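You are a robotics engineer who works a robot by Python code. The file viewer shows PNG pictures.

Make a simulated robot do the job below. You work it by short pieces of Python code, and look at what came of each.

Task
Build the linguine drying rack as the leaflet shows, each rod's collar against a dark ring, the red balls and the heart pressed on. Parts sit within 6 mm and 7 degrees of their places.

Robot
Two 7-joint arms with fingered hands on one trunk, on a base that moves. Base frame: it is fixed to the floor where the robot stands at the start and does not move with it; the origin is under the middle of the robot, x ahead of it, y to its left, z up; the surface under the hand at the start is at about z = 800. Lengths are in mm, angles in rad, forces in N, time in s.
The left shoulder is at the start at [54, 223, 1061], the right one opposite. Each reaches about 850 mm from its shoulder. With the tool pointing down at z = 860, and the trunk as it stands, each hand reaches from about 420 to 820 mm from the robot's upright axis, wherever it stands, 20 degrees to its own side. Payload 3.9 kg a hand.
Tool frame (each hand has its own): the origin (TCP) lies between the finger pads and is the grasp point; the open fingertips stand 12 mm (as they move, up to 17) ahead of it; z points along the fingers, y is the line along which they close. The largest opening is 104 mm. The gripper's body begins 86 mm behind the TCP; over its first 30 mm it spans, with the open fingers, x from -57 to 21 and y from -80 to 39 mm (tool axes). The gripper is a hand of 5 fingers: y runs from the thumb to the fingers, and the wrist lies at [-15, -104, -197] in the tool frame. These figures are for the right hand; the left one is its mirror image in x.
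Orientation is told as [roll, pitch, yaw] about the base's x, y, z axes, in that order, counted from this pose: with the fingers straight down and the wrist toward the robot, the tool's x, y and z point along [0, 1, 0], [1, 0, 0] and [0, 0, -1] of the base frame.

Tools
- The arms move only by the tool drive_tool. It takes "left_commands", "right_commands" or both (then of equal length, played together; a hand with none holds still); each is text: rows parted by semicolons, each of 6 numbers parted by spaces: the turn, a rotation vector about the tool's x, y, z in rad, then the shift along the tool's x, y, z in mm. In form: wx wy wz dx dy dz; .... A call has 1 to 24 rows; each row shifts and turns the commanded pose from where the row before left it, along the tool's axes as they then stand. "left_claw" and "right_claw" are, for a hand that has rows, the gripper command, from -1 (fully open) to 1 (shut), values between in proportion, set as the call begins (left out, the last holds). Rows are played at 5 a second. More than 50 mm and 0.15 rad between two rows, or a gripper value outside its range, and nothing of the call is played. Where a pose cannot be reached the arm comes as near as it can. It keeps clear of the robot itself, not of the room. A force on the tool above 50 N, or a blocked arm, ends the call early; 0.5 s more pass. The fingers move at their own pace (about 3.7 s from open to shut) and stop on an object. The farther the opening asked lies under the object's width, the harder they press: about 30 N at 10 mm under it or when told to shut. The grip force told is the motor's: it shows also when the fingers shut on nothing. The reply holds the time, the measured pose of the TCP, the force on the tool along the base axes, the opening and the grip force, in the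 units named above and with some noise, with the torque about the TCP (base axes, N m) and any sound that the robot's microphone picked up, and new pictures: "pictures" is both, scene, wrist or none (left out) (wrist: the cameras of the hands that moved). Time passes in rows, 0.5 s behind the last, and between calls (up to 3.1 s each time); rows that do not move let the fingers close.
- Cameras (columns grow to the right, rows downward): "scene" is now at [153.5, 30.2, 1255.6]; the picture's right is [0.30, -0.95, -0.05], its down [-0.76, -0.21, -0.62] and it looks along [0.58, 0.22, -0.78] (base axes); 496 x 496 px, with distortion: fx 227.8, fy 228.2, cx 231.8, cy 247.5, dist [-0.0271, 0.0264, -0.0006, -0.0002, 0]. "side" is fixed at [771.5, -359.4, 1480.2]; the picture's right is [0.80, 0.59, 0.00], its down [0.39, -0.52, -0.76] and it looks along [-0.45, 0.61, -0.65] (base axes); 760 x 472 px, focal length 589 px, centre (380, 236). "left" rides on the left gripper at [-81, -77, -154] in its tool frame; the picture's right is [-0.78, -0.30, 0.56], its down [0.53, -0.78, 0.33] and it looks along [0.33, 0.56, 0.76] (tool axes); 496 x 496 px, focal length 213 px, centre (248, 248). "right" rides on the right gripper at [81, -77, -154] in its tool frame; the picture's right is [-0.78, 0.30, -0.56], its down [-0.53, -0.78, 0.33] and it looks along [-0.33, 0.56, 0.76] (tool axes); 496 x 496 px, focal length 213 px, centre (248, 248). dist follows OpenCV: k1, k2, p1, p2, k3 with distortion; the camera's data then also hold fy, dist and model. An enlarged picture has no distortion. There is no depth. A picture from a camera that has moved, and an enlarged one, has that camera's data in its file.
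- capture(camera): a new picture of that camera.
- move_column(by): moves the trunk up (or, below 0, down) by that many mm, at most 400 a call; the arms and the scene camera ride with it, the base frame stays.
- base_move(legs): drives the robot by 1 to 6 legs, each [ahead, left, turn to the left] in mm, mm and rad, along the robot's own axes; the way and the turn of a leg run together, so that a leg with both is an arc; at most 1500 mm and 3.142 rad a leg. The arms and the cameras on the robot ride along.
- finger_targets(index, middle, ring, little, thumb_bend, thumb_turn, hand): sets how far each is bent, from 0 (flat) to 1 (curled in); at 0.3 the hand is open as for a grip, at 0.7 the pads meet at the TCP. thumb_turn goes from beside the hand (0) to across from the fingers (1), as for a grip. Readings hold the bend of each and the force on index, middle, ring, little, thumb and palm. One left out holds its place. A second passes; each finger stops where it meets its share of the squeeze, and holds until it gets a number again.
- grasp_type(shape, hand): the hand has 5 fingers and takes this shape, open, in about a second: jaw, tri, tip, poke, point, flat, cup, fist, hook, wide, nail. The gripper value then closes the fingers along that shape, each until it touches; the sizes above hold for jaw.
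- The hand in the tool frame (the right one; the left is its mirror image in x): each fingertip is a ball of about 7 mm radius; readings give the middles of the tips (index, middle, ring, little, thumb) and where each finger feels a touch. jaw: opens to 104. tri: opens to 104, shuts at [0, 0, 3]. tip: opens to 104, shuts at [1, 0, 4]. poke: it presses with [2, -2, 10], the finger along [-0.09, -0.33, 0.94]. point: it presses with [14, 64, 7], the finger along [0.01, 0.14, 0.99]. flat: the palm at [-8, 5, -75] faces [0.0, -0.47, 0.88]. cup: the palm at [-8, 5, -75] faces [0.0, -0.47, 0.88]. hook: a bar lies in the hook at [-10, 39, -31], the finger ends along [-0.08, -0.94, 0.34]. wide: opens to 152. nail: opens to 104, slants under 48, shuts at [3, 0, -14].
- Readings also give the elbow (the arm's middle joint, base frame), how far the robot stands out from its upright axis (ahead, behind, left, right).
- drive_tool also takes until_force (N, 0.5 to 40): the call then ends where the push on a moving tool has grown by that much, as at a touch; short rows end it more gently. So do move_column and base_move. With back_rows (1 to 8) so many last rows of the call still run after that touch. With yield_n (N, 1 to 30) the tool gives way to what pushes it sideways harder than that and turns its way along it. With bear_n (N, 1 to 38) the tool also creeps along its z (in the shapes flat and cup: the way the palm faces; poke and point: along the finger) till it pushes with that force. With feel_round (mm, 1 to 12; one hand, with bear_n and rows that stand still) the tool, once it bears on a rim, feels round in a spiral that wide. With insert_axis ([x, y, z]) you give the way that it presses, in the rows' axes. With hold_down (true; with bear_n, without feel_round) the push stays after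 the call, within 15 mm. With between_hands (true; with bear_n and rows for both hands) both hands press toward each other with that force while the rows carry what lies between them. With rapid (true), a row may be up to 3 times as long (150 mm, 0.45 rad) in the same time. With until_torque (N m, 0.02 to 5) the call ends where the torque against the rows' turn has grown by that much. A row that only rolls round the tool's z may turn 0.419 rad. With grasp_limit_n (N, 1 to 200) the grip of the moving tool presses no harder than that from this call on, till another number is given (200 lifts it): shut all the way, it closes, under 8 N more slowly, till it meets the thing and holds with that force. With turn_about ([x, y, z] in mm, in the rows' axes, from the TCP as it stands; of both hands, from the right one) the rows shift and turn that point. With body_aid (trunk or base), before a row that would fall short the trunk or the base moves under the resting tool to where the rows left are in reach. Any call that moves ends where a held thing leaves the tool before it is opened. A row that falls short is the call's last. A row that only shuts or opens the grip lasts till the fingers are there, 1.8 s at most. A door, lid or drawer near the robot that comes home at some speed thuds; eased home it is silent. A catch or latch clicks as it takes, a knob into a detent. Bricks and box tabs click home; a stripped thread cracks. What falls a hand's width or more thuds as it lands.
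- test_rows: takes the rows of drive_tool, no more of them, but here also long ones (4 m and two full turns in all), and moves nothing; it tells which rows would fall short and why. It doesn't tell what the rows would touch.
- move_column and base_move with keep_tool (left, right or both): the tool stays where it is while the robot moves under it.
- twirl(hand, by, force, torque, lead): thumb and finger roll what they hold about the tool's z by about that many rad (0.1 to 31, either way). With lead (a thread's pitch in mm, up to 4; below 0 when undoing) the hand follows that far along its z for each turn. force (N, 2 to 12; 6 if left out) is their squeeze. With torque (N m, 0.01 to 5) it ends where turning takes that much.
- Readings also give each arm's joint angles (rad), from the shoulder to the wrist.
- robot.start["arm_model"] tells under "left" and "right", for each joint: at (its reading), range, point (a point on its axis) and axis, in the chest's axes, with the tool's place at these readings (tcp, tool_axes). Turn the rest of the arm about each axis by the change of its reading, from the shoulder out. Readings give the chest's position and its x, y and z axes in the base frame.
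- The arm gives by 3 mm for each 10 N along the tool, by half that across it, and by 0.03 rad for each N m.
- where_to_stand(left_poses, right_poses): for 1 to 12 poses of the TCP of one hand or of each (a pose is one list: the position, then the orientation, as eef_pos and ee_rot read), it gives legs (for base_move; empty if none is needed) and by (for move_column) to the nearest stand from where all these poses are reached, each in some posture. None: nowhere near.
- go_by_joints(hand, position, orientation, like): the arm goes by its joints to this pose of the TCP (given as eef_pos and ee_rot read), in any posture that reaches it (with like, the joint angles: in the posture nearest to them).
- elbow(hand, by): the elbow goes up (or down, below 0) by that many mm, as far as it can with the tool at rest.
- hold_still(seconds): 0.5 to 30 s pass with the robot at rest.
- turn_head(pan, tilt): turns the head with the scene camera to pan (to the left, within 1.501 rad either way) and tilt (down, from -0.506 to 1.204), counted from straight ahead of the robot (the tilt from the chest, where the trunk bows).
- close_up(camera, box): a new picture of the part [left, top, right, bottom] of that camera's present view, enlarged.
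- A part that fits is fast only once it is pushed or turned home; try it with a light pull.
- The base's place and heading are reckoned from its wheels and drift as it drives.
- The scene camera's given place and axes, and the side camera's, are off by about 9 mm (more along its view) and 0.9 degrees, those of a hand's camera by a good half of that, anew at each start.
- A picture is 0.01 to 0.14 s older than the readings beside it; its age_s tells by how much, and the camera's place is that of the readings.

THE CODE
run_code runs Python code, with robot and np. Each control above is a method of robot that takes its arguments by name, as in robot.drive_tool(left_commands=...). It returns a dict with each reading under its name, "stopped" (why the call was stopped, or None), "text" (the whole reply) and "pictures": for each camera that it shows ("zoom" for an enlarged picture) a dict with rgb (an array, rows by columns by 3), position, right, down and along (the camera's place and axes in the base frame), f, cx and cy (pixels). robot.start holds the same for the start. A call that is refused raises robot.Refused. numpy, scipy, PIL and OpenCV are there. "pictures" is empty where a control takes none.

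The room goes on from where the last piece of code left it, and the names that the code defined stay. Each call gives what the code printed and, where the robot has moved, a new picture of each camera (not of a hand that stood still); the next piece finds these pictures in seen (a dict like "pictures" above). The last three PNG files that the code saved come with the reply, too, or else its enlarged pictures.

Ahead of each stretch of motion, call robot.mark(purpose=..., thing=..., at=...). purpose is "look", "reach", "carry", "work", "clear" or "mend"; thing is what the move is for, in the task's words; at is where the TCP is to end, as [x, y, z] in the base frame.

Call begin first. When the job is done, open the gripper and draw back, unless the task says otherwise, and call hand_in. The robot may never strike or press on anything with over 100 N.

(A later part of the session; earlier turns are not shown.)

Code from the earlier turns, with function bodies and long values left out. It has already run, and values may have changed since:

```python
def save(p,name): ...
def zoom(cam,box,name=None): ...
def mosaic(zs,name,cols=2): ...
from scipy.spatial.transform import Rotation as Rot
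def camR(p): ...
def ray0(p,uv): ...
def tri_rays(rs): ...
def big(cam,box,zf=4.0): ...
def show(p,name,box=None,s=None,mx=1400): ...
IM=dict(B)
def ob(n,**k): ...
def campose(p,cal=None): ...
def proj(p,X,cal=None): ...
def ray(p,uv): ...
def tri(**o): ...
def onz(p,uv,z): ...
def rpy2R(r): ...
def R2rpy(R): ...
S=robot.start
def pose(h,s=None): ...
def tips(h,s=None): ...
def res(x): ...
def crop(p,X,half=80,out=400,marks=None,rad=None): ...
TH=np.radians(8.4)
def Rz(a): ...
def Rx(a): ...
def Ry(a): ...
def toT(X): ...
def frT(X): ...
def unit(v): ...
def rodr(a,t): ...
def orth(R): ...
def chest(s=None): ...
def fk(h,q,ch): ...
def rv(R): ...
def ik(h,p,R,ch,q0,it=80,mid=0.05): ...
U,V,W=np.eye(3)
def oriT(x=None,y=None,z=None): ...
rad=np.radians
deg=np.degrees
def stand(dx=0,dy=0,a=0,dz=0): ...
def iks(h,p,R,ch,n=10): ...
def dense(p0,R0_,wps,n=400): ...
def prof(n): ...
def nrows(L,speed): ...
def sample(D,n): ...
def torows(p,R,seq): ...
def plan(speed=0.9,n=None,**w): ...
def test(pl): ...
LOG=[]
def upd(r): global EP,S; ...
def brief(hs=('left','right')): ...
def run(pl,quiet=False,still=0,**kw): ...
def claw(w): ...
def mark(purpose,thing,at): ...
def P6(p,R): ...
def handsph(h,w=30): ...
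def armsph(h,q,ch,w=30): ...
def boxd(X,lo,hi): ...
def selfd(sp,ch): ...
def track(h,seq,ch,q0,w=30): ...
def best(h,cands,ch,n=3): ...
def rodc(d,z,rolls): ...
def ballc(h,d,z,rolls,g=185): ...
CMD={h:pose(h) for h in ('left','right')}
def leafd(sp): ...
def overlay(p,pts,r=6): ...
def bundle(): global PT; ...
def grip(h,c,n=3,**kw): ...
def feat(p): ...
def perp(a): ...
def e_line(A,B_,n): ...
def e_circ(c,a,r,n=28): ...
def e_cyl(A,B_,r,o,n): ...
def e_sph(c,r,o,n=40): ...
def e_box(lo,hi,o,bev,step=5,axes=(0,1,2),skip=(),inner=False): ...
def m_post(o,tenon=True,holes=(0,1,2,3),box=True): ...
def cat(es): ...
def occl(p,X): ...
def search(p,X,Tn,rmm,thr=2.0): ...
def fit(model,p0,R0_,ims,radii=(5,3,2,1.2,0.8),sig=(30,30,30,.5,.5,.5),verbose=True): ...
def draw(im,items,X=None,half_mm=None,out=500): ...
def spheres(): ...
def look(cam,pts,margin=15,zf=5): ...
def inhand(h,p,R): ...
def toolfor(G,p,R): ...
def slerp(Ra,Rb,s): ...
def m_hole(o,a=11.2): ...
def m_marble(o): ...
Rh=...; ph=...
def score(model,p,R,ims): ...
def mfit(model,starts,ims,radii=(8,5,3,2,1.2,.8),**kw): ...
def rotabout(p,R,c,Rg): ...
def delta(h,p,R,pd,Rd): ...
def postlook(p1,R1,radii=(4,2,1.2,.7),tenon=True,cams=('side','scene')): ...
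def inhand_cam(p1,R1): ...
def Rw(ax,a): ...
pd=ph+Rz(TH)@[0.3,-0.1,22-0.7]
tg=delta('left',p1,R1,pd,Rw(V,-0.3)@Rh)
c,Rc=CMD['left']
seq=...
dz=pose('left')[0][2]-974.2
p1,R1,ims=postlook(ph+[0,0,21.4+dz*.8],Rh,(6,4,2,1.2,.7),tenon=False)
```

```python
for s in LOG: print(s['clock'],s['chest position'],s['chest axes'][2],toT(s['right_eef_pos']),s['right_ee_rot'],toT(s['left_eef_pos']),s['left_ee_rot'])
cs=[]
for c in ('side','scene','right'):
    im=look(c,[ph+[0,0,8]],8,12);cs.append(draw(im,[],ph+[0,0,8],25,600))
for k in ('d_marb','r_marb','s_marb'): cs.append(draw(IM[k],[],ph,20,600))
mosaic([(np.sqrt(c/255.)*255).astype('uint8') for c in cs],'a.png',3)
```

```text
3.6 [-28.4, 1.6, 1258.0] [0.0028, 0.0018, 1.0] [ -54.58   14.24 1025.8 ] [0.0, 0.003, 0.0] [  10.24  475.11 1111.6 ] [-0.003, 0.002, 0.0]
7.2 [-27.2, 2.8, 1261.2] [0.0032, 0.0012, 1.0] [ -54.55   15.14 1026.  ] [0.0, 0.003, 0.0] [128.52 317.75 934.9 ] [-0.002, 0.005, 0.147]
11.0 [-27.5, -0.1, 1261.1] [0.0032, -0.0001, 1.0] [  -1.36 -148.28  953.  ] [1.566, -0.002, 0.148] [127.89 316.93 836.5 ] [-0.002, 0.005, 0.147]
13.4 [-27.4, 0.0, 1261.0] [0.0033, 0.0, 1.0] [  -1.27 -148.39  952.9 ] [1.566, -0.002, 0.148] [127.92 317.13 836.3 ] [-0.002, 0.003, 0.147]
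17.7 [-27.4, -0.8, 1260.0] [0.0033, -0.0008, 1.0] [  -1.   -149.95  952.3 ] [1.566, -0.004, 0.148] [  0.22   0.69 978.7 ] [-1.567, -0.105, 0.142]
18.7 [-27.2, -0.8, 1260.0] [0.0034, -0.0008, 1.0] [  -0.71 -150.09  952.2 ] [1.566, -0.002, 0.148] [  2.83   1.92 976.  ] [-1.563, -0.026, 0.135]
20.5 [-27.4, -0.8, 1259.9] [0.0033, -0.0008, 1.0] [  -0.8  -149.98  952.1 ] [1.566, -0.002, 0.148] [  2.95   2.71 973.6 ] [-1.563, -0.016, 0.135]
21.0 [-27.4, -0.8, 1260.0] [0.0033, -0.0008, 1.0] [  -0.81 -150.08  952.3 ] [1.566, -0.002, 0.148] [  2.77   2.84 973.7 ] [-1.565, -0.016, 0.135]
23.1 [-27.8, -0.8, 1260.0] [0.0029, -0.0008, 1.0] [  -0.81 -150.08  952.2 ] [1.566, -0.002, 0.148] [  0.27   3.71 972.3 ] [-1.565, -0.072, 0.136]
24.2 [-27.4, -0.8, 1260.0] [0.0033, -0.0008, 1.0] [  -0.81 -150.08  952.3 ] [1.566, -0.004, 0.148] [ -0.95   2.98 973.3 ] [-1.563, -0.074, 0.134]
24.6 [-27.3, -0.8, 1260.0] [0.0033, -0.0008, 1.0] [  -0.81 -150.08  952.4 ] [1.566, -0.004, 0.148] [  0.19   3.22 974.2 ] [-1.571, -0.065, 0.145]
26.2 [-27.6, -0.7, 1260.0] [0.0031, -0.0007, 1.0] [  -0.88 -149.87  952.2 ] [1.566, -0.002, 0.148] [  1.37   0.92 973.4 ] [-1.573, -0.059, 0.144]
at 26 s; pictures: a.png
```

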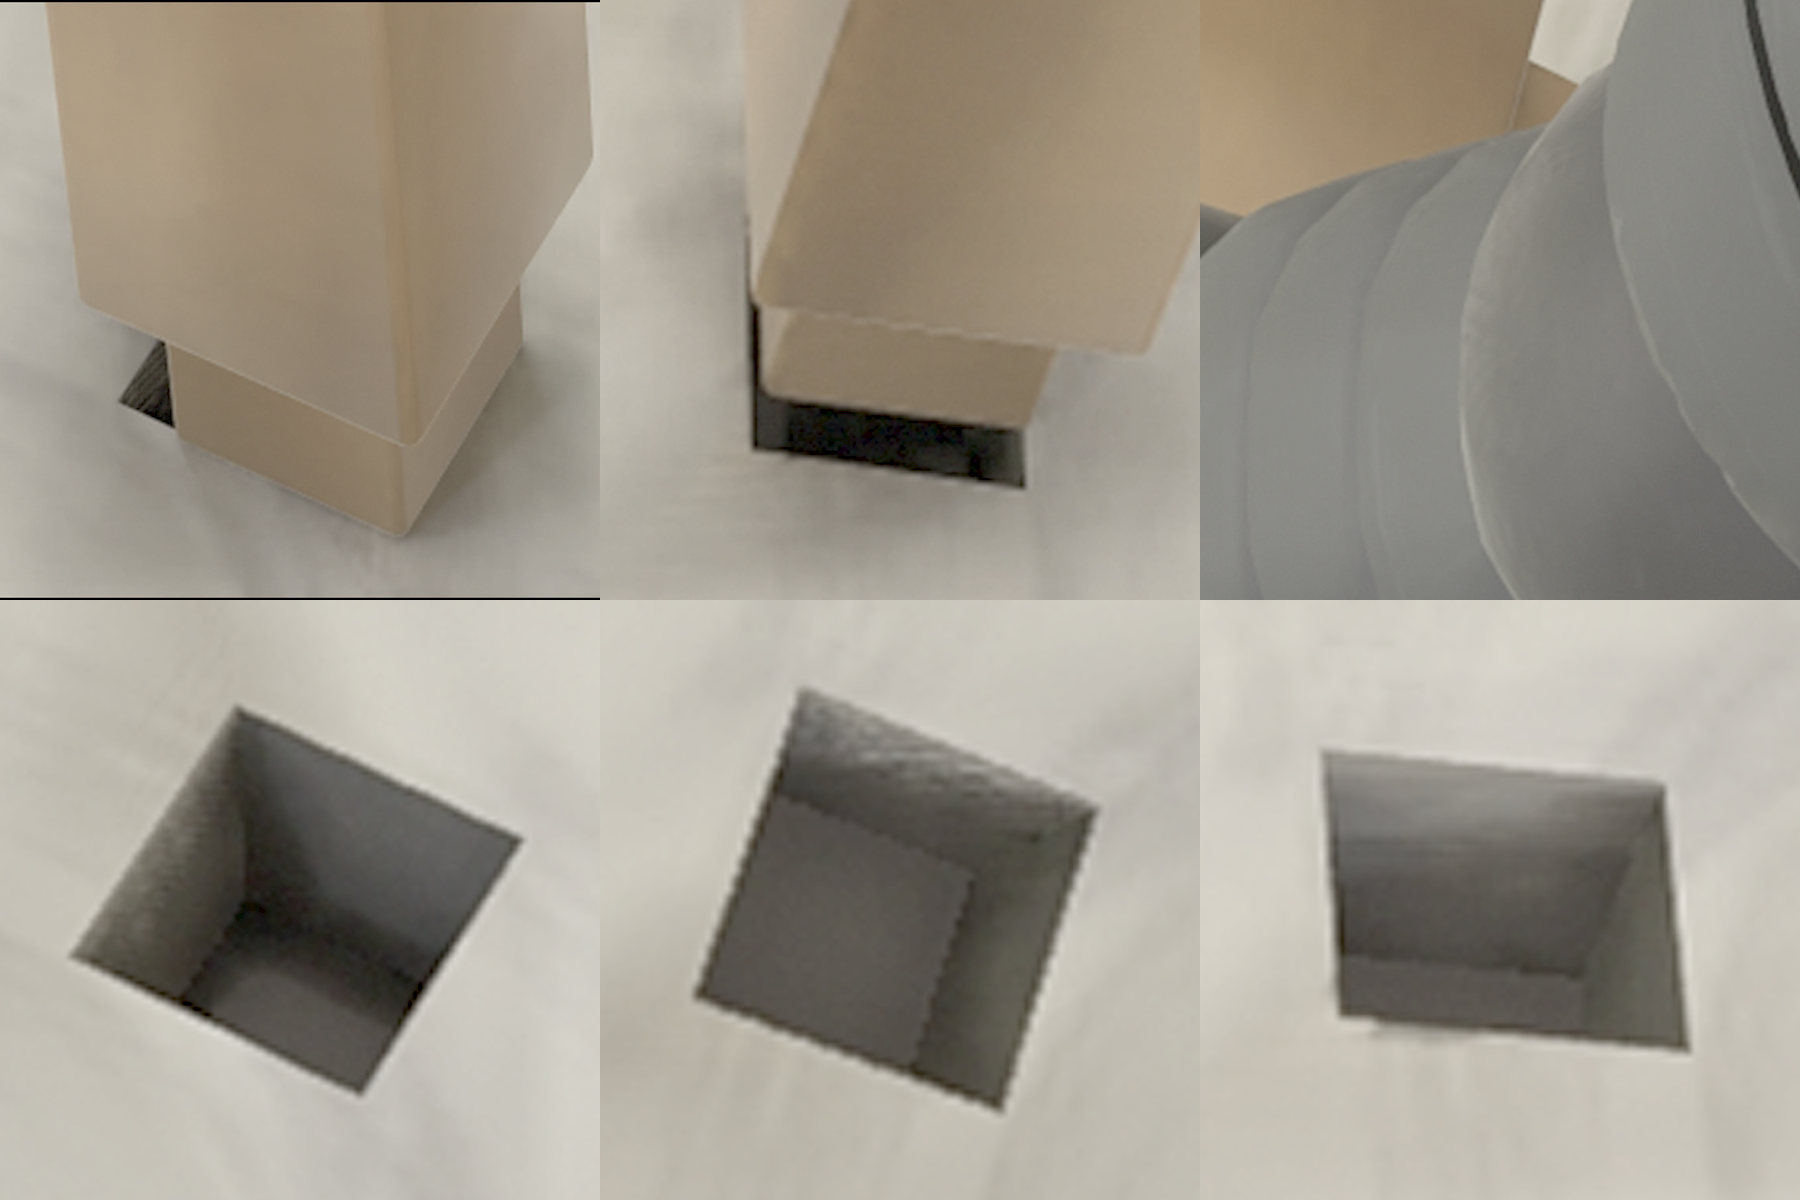

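```python
def aim_post(off,tilt):
    Rd=Rh@Rot.from_rotvec(rad(np.array(tilt,float))).as_matrix();pd=ph+Rz(TH)@np.array(off,float)+Rd@[0,0,22]
    return pd,Rd
pd,Rd=aim_post([-2.0,1.3,-0.9],[-2.5,-3,0])
run(plan(left=[delta('left',p1,R1,pd,Rd)],n=5))
p1,R1,ims=postlook(*aim_post([0,0,-0.9],[-2.5,-3,0]),(6,4,2,1.2,.7),tenon=False)
```

```text
t 27.6 stopped: None
  > left joints allow a turn about the tool's z of: [1.92, -0.175]
  left T [ -9.55  10.52 973.1 ] err [-1.12  1.14  0.38] [-0.07  0.3   0.22] F [ 0.64  0.92 -1.  ] M [ 0.04 -0.24  0.02]
    w 24.8 gf 29.6 ff [14.1, 6.1, 5.4, 3.4, 27.7, 0.0] q [ 0.55  0.57 -1.18  1.59  1.21  0.33  1.08] elb [-261.  461. 1018.]
  fit [('side', 193, 0.09), ('scene', 192, 0.1)] d [-1.2   0.68 -0.08] [-0.41 -0.79  0.01]
tenon [-0.89  0.52 -1.05] [-2.91 -3.79  0.01]
at 28 s; pictures: scene, left, side, a.png
```

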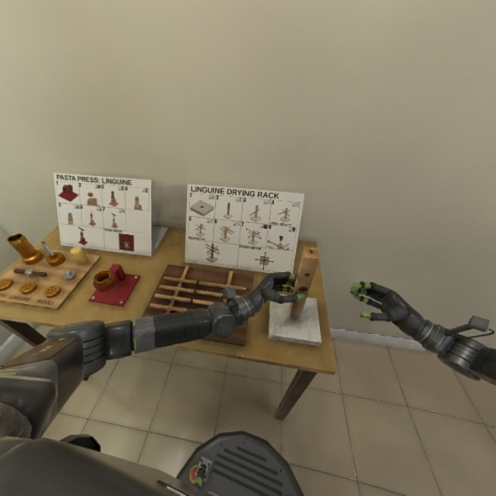

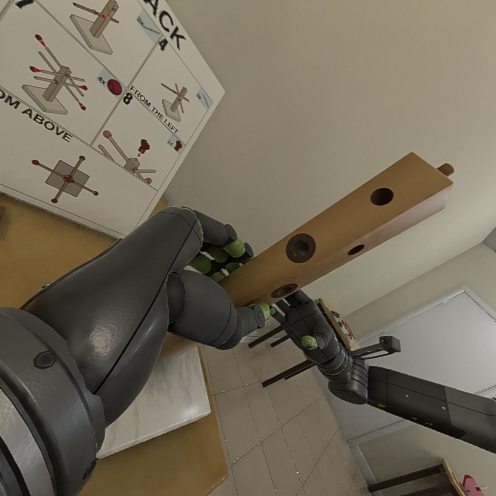

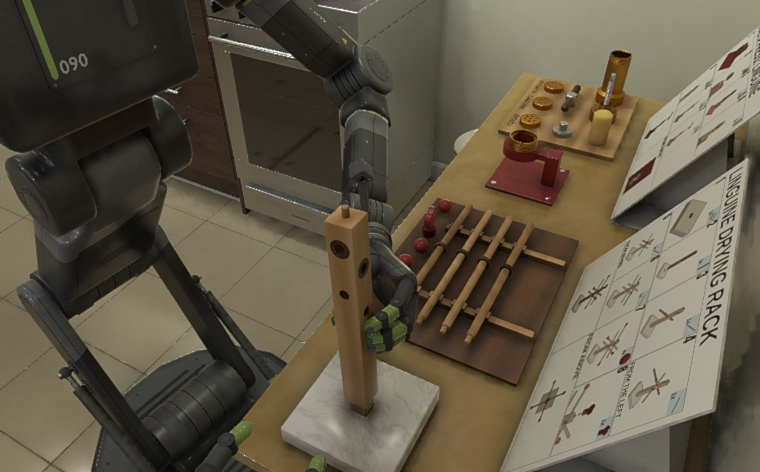

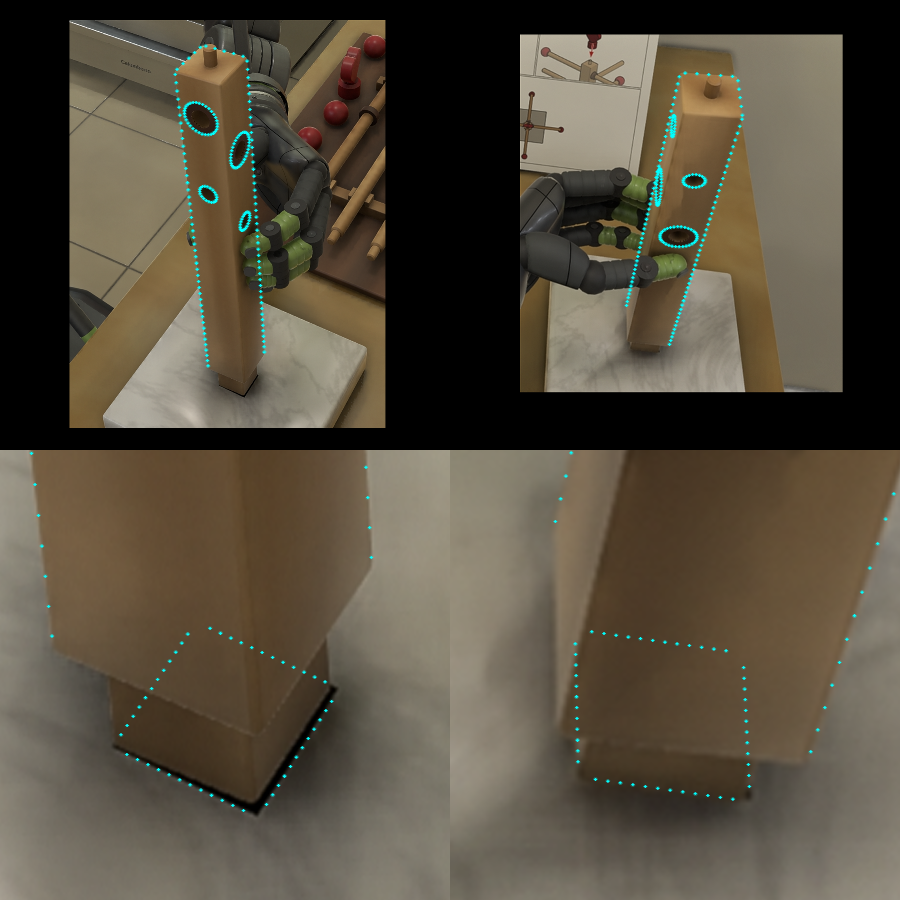

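```python
o0=toT(p1+R1@[0,0,-22])-toT(ph);t0=deg(rv(Rh.T@R1))
seq=[]
for s,d,rel in ((0.05,1,0),(0.25,2,0),(0.5,3,0),(0.75,4,0.1),(0.92,5.5,0.3),(1,8,0.6),(1,11,1),(1,15,1),(1,19,1),(1,22,1)):
    seq.append(delta('left',p1,R1,*aim_post(o0+[2*rel,-1.0*rel,-d],t0*(1-s))))
run({'left':seq},until_force=7);print(S['left_fingertips'])
dz=pose('left')[0][2]-973.1
p1,R1,ims=postlook(ph+[0,0,21+dz+1],Rh,(6,4,2,1.2,.7),tenon=False)
```

```text
t 30.0 stopped: None
  > left joints allow a turn about the tool's z of: [1.571, 0.0]
  left T [  3.2    2.37 953.  ] err [-0.1   1.48  2.01] [ 0.02 -0.08 -0.26] F [1.12 0.74 1.8 ] M [-0.01 -0.19 -0.01]
    w 24.9 gf 29.9 ff [15.2, 5.7, 4.2, 2.3, 26.2, 0.1] q [ 0.58  0.54 -1.18  1.53  1.24  0.26  1.08] elb [-252.  448. 1017.]
[[-6.7, 22.8, 4.7], [9.3, 21.8, 3.5], [27.3, 21.2, -0.3], [42.6, 21.5, -12.5], [0.4, -19.1, 3.1]]
  fit [('side', 194, 0.09), ('scene', 198, 0.12)] d [-0.13  0.28 -0.75] [ 0.14  0.96 -0.33]
tenon [ -0.5    0.33 -20.84] [ 0.14  0.96 -0.33]
at 30 s; pictures: scene, left, side, a.png
```

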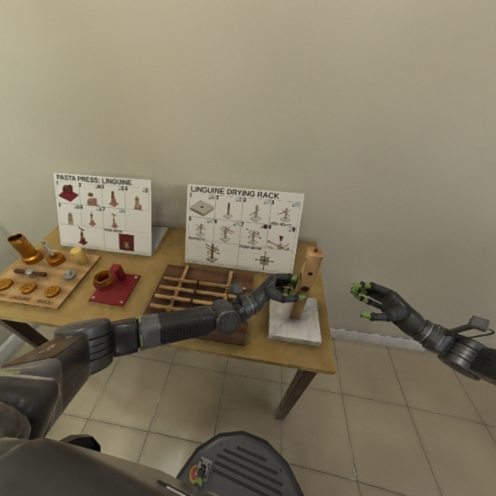

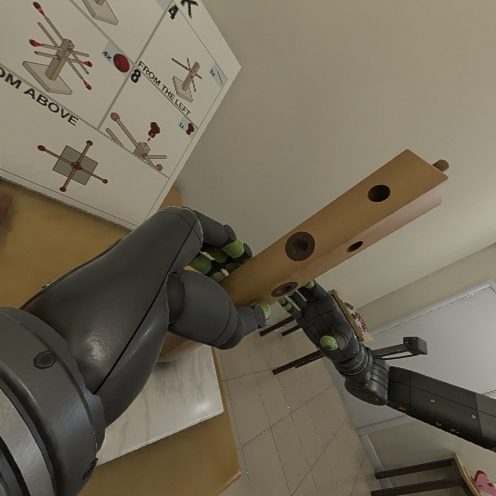

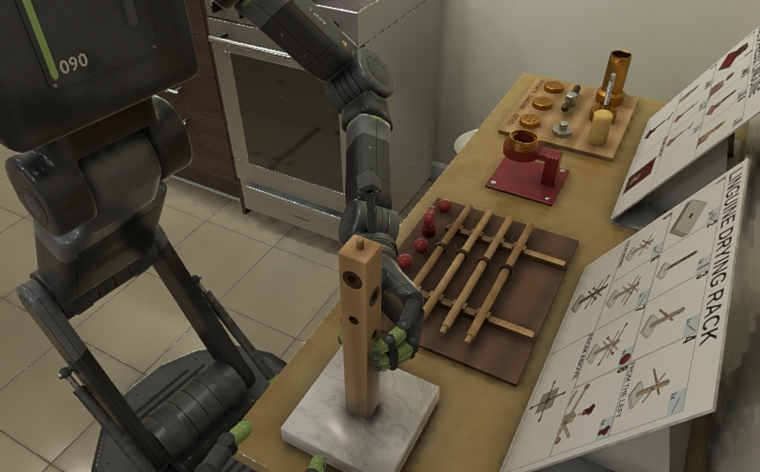

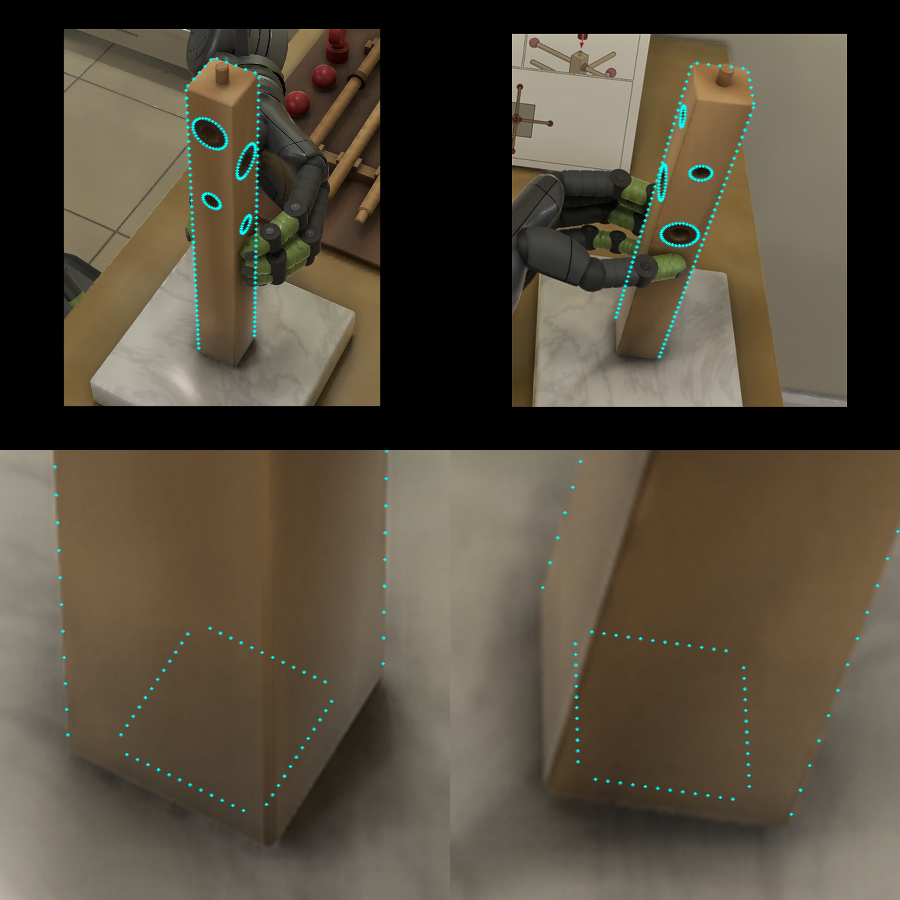

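```python
c,Rc=CMD['left'];c=c+Rz(TH)@[-1.8,0,0]
mark('work','post',c-[0,0,3])
run({'left':[(c-[0,0,d],Rc) for d in (1,2,3,4,4,4)]});print(S['left_fingertips'])
p1,R1,ims=postlook(p1,R1,(3,2,1.2,.7),tenon=False)
c,Rc=CMD['left']
run({'left':[(c-[0,0,d],Rc) for d in (1.5,3,4.5,6,7.5,9,9,9)]},until_force=12);print(S['left_fingertips'])
p1,R1,ims=postlook(p1,R1,(3,2,1.2,.7),tenon=False)
```

```text
t 31.3 stopped: None
  > left joints allow a turn about the tool's z of: [1.571, 0.0]
  > heard: snap
  left T [  0.83   2.72 951.8 ] err [-0.67  1.83  4.81] [-0.04 -0.59 -0.21] F [1.78 0.44 6.8 ] M [ 0.01 -0.37 -0.02]
    w 25.0 gf 30.4 ff [14.9, 6.0, 4.6, 2.8, 25.7, 0.1] q [ 0.57  0.54 -1.19  1.53  1.23  0.27  1.08] elb [-256.  448. 1018.]
[[-6.7, 22.8, 4.7], [9.3, 21.8, 3.5], [27.2, 22.5, 0.1], [42.6, 21.5, -12.5], [-0.5, -18.5, 2.9]]
  fit [('side', 195, 0.08), ('scene', 197, 0.08)] d [ 0.05 -0.36 -1.09] [-0.12 -1.02  0.33]
tenon [ -0.08  -0.07 -21.94] [ 0.02 -0.07 -0.01]
t 33.1 stopped: None
  > left joints allow a turn about the tool's z of: [1.396, -0.175]
  left T [  0.57   3.06 947.1 ] err [-0.93  2.17  9.11] [-0.62 -0.99 -0.22] F [ 0.46  2.46 15.3 ] M [-0.   -0.29 -0.05]
    w 25.2 gf 29.6 ff [14.4, 5.7, 3.6, 2.3, 26.3, 0.0] q [ 0.59  0.53 -1.22  1.5   1.2   0.31  1.13] elb [-251.  449. 1021.]
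[[-6.7, 22.8, 4.7], [9.3, 21.8, 3.5], [27.2, 22.5, 0.1], [41.1, 20.8, -12.4], [-3.4, -19.1, 2.8]]
  fit [('side', 193, 0.09), ('scene', 197, 0.09)] d [-0.07  0.1  -0.03] [ 0.02  0.03 -0.05]
tenon [ -0.16   0.03 -21.97] [ 0.04 -0.03 -0.05]
at 33 s; pictures: scene, left, side, a.png
```

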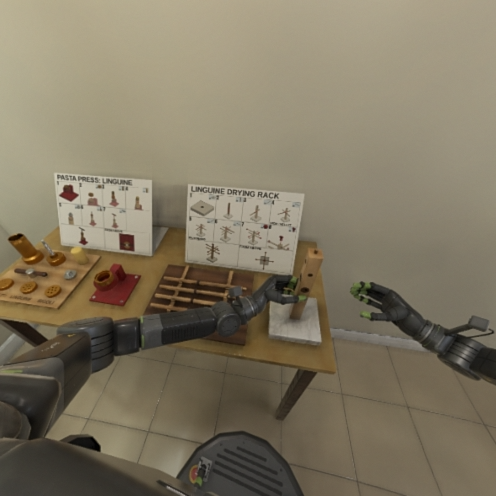

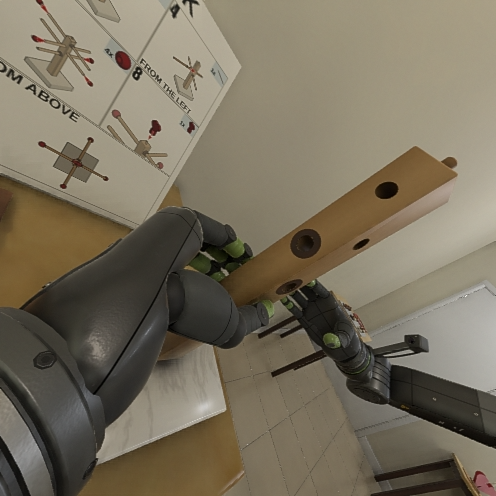

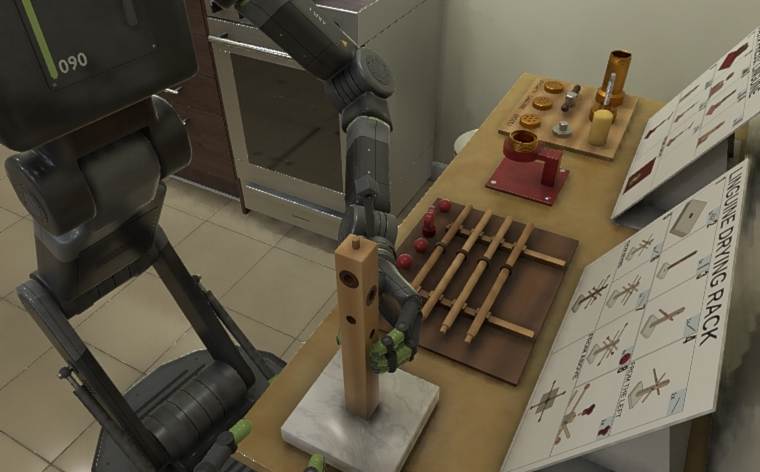

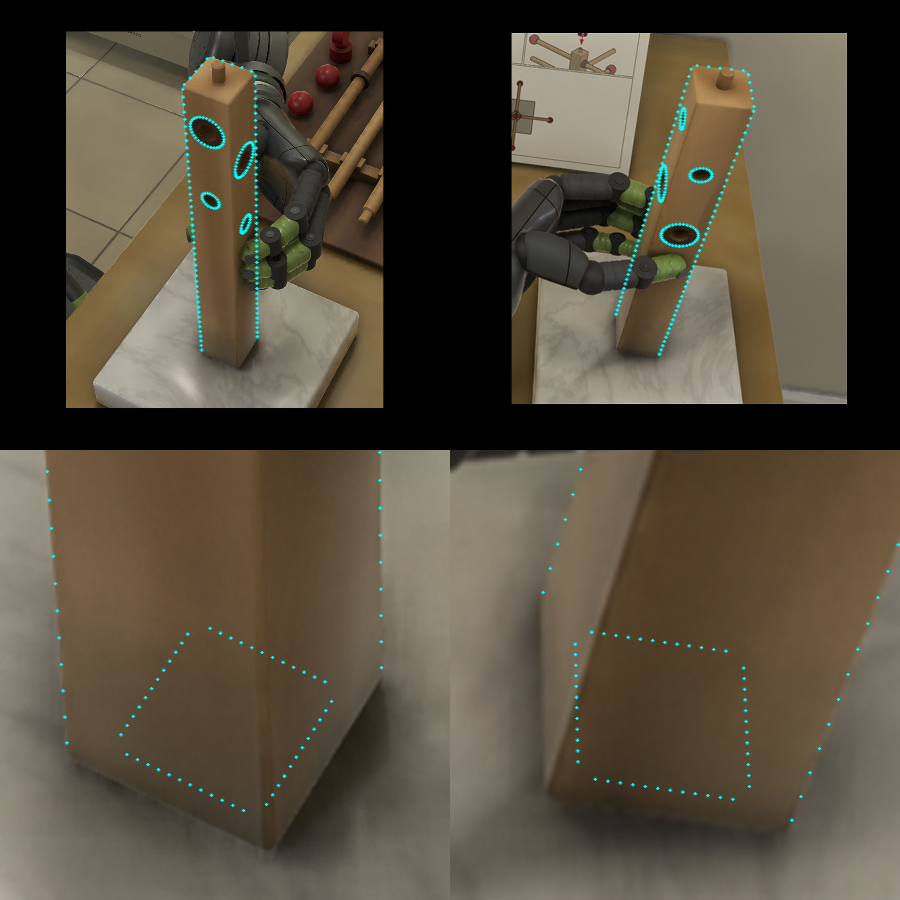

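```python
c,Rc=CMD['left']
mark('work','post',pose('left')[0]+[0,0,12])
run({'left':[(c+[0,0,d],Rc) for d in (5,11,16,20,23,25,25,25)]});print(S['left_fingertips'])
p1,R1,ims=postlook(p1,R1,(3,2,1.2,.7),tenon=False)
```

```text
t 35.2 stopped: None
  > left joints allow a turn about the tool's z of: [1.745, 0.0]
  > heard: pop
  left T [  2.15   2.12 963.2 ] err [0.65 1.23 0.21] [ 0.19 -0.02 -0.09] F [ 1.65 -0.45 -2.  ] M [-0.03 -0.24 -0.01]
    w 24.6 gf 30.6 ff [14.7, 5.4, 4.1, 2.9, 25.3, 0.0] q [ 0.54  0.54 -1.11  1.57  1.27  0.2   1.02] elb [-261.  452. 1016.]
[[-6.7, 22.8, 4.7], [11.0, 22.3, 3.9], [27.2, 22.5, 0.1], [42.4, 20.2, -12.0], [4.2, -19.3, 3.1]]
  fit [('side', 108, 0.09), ('scene', 139, 0.13)] d [0.12 0.37 2.48] [-0.06  0.44 -0.2 ]
tenon [ -0.21   0.38 -19.49] [-0.02  0.41 -0.26]
at 35 s; pictures: scene, left, side, a.png
```

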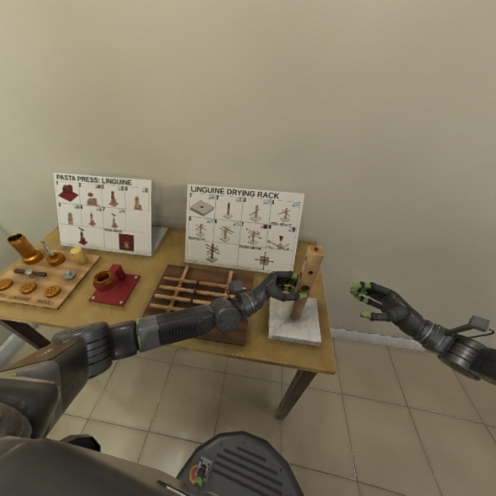

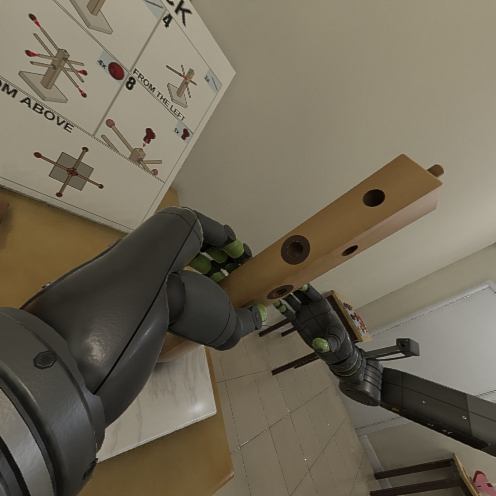

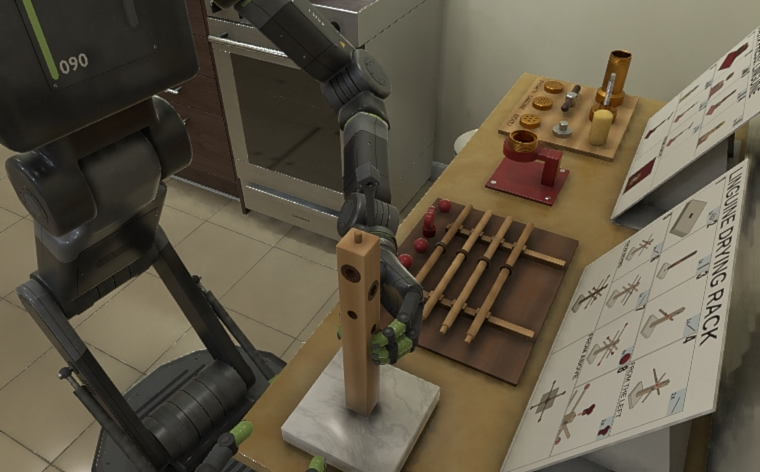

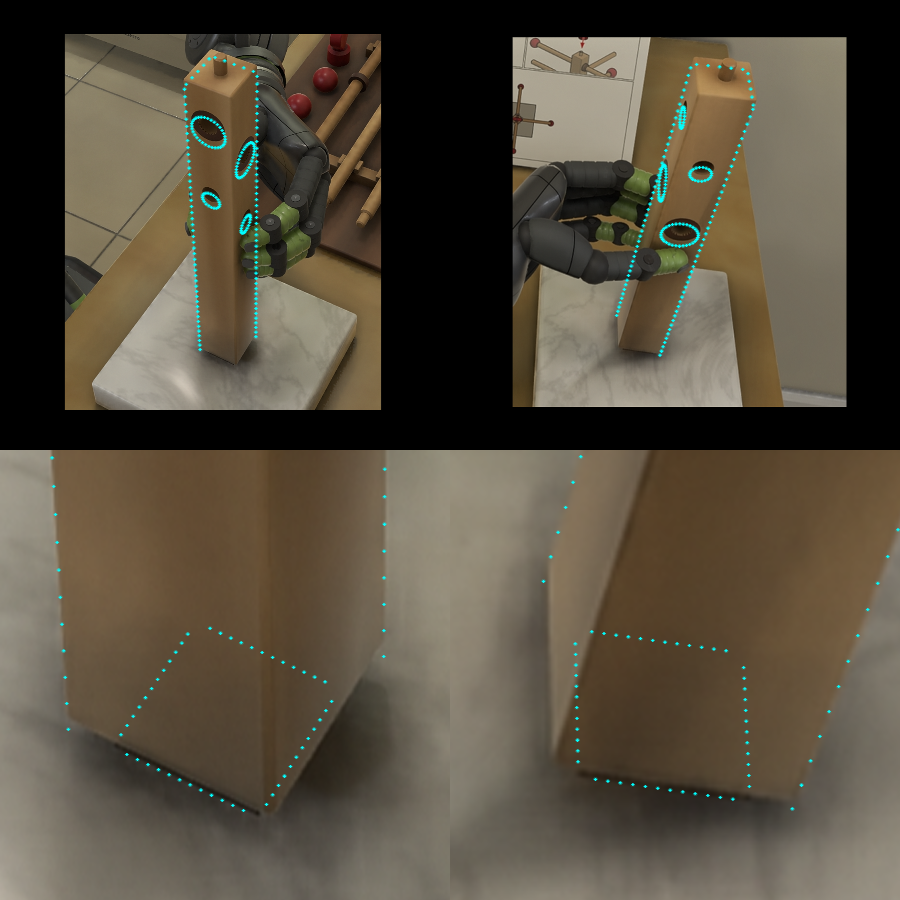

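```python
c,Rc=CMD['left'];c=c+Rz(TH)@[-1.2,0,0];Rc=Rw(V,-1.5)@Rc
mark('mend','post',pose('left')[0]-[0,0,12])
def heard(): return [l for l in S['text'].split('\n') if l.startswith('heard')]
run({'left':[(c-[0,0,d],Rc) for d in (3,7,10,12,13,13,13)]})
d=13
while not heard() and d<22:
    d+=1.5;run({'left':[(c-[0,0,d],Rc)]*3})
p1,R1,ims=postlook(ph,Rh,(3,2,1.2,.7),tenon=False)
```

```text
t 36.7 stopped: None
  > left joints allow a turn about the tool's z of: [1.571, 0.0]
  left T [ -0.24   2.37 953.2 ] err [-0.54  1.48  3.21] [ 0.11 -0.47 -0.09] F [2.58 0.33 4.1 ] M [-0.01 -0.36 -0.02]
    w 24.1 gf 29.7 ff [15.7, 5.2, 4.3, 2.1, 24.6, 0.1] q [ 0.57  0.54 -1.19  1.53  1.21  0.28  1.08] elb [-253.  449. 1017.]
t 37.6 stopped: None
  > left joints allow a turn about the tool's z of: [1.571, -0.175]
  > heard: snap
  left T [  0.72   2.03 952.2 ] err [0.42 1.14 3.71] [ 0.11 -0.53 -0.09] F [3.3  0.42 3.5 ] M [-0.03 -0.41 -0.03]
    w 24.0 gf 30.1 ff [15.5, 5.1, 4.3, 2.3, 24.7, 0.0] q [ 0.58  0.54 -1.19  1.52  1.2   0.29  1.09] elb [-256.  449. 1021.]
  fit [('side', 195, 0.1), ('scene', 195, 0.12)] d [0.02 0.34 0.06] [ 0.05 -0.03 -0.26]
tenon [  0.03   0.36 -21.94] [ 0.05 -0.03 -0.26]
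at 38 s; pictures: scene, left, side, a.png
```

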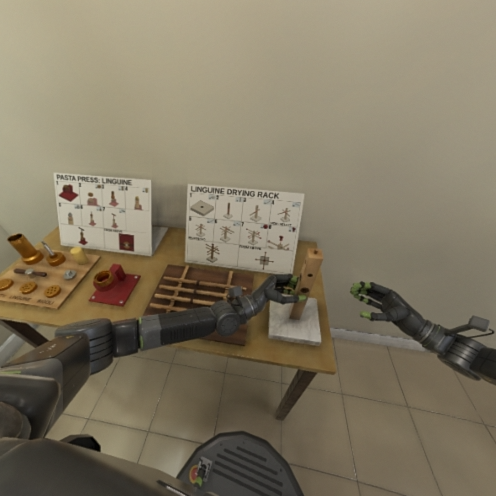

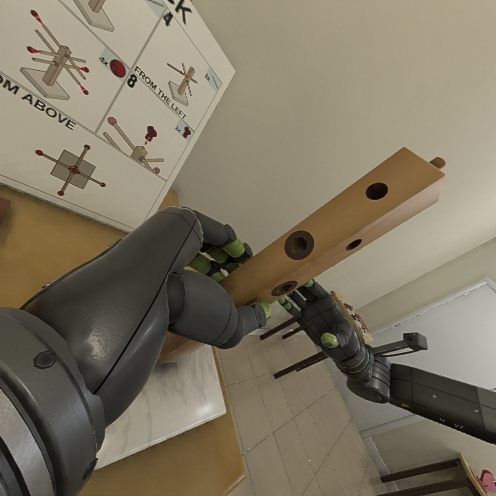

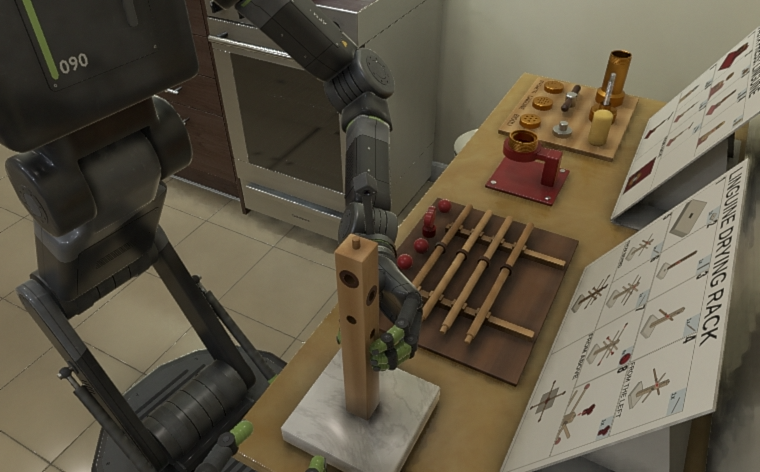

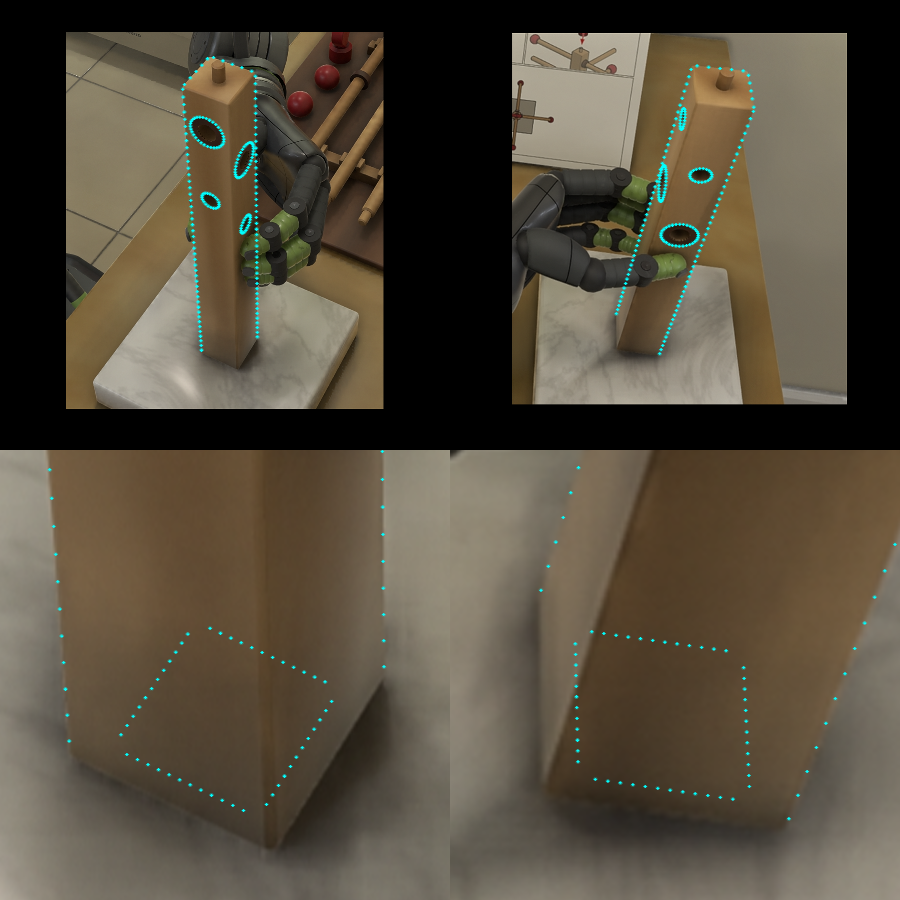

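```python
c,Rc=CMD['left'];c=c+Rz(TH)@[1.5,0,0];Rc=Rw(V,1.5)@Rc
mark('work','post',pose('left')[0]+[0,0,3])
run({'left':[(c+[0,0,d],Rc) for d in (2,4,5,5,5)]})
RM=dict(r=6.,L=297.5,sp=12.,spr=4.,c0=173.,c1=181.,cr=11.)
def m_rod(o,a=0,b=300,spig=True):
    # rod frame: origin at the spigot's tip, z toward the tip
    lo=max(a,RM['sp']+3);out=[]
    if lo<min(b,RM['c0']-7): out+=e_cyl(-W*lo,-W*min(b,RM['c0']-7),RM['r'],o,int((min(b,RM['c0']-7)-lo)/4)+2)
    if b>RM['c1']+10:
        out+=e_cyl(-W*(RM['c1']+7),-W*min(b,RM['L']-2),RM['r'],o,int((min(b,RM['L'])-RM['c1'])/5)+2)
    def cap(zc,r,sg):
        P,Tn=e_circ(-W*zc,W,r,32);w=o-(-W*zc);rr=P+W*zc;s=(rr@w)/r/np.linalg.norm(w[:2])
        k=s<-0.3 if w[2]*sg>0 else s>0.3
        return P[k],Tn[k]
    if b>RM['c1']: out+=e_cyl(-W*(RM['c0']+1),-W*(RM['c1']-1),RM['cr'],o,4)+[cap(RM['c0'],RM['cr'],1),cap(RM['c1'],RM['cr'],-1)]
    if a<1 and spig: out+=e_cyl(-W*1.5,-W*(RM['sp']-3),RM['spr'],o,5)+[cap(0,RM['spr']-.7,1)]
    if b>=RM['L']: out+=[cap(RM['L'],RM['r']-.7,-1)]
    return out
def axR(d):
    b1,b2=perp(d);return np.array([b1,b2,unit(d)]).T
old=[IM[k] for k in ('s0','d0','r0','l0','l1','r1','s1')]
RP=[]
for u0 in (76,38,0,-38):
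    p,R=fit(m_rod,frT([u0,161.5,825.3]),axR(Rz(TH)@-V),old,(2,1.2,.7),sig=(9,9,9,.1,.1,1e-4));RP.append((p,R));print(toT(p),toT(p-R[:,2]*297.5))
p,R=RP[2]
mosaic([draw(IM[k],[(m_rod,p,R)],p-R[:,2]*z,22,400) for z,ks in ((10,('s0','d0','r0')),(177,('s0','d0','l1')),(290,('s0','d0','l1'))) for k in ks],'a.png',3)
```

```text
t 39.1 stopped: None
  > left joints allow a turn about the tool's z of: [1.571, 0.0]
  left T [  2.42   1.88 952.4 ] err [ 0.62  0.99 -1.09] [ 0.08  0.32 -0.26] F [-0.48  0.88 -4.4 ] M [-0.02 -0.4  -0.03]
    w 24.2 gf 29.8 ff [13.2, 5.8, 4.4, 3.7, 27.9, 0.0] q [ 0.56  0.54 -1.16  1.54  1.24  0.24  1.08] elb [-259.  451. 1019.]
  fit [('scene', 182, 0.08), ('side', 176, 0.21), ('right', 93, 0.12), ('left', 178, 0.21), ('left', 160, 0.39), ('right', 184, 0.24), ('scene', 173, 0.13)] d [0.1  0.42 0.14] [-0.01  0.11  0.  ]
[ 75.9  161.36 824.88] [ 76.45 458.86 824.94]
  fit [('scene', 180, 0.07), ('side', 176, 0.19), ('right', 82, 0.07), ('left', 182, 0.2), ('left', 149, 0.52), ('right', 182, 0.25), ('scene', 173, 0.12)] d [-0.07  0.49  0.16] [-0.05  0.08 -0.  ]
[ 38.07 161.34 824.81] [ 38.47 458.84 825.08]
  fit [('scene', 177, 0.04), ('side', 175, 0.17), ('right', 70, 0.08), ('left', 155, 0.17), ('left', 113, 0.72), ('right', 186, 0.24), ('scene', 173, 0.09)] d [-0.14  0.42 -0.05] [-0.01  0.11  0.  ]
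[  0.14 161.55 824.88] [  0.69 459.05 824.91]
  fit [('scene', 182, 0.11), ('side', 176, 0.18), ('right', 59, 0.09), ('left', 129, 0.06), ('left', 25, 0.55), ('right', 183, 0.25), ('scene', 173, 0.11)] d [-0.29  0.34  0.  ] [0.01 0.1  0.  ]
[-37.71 161.5  824.96] [-37.19 459.   824.91]
at 39 s; pictures: scene, side, a.png
```

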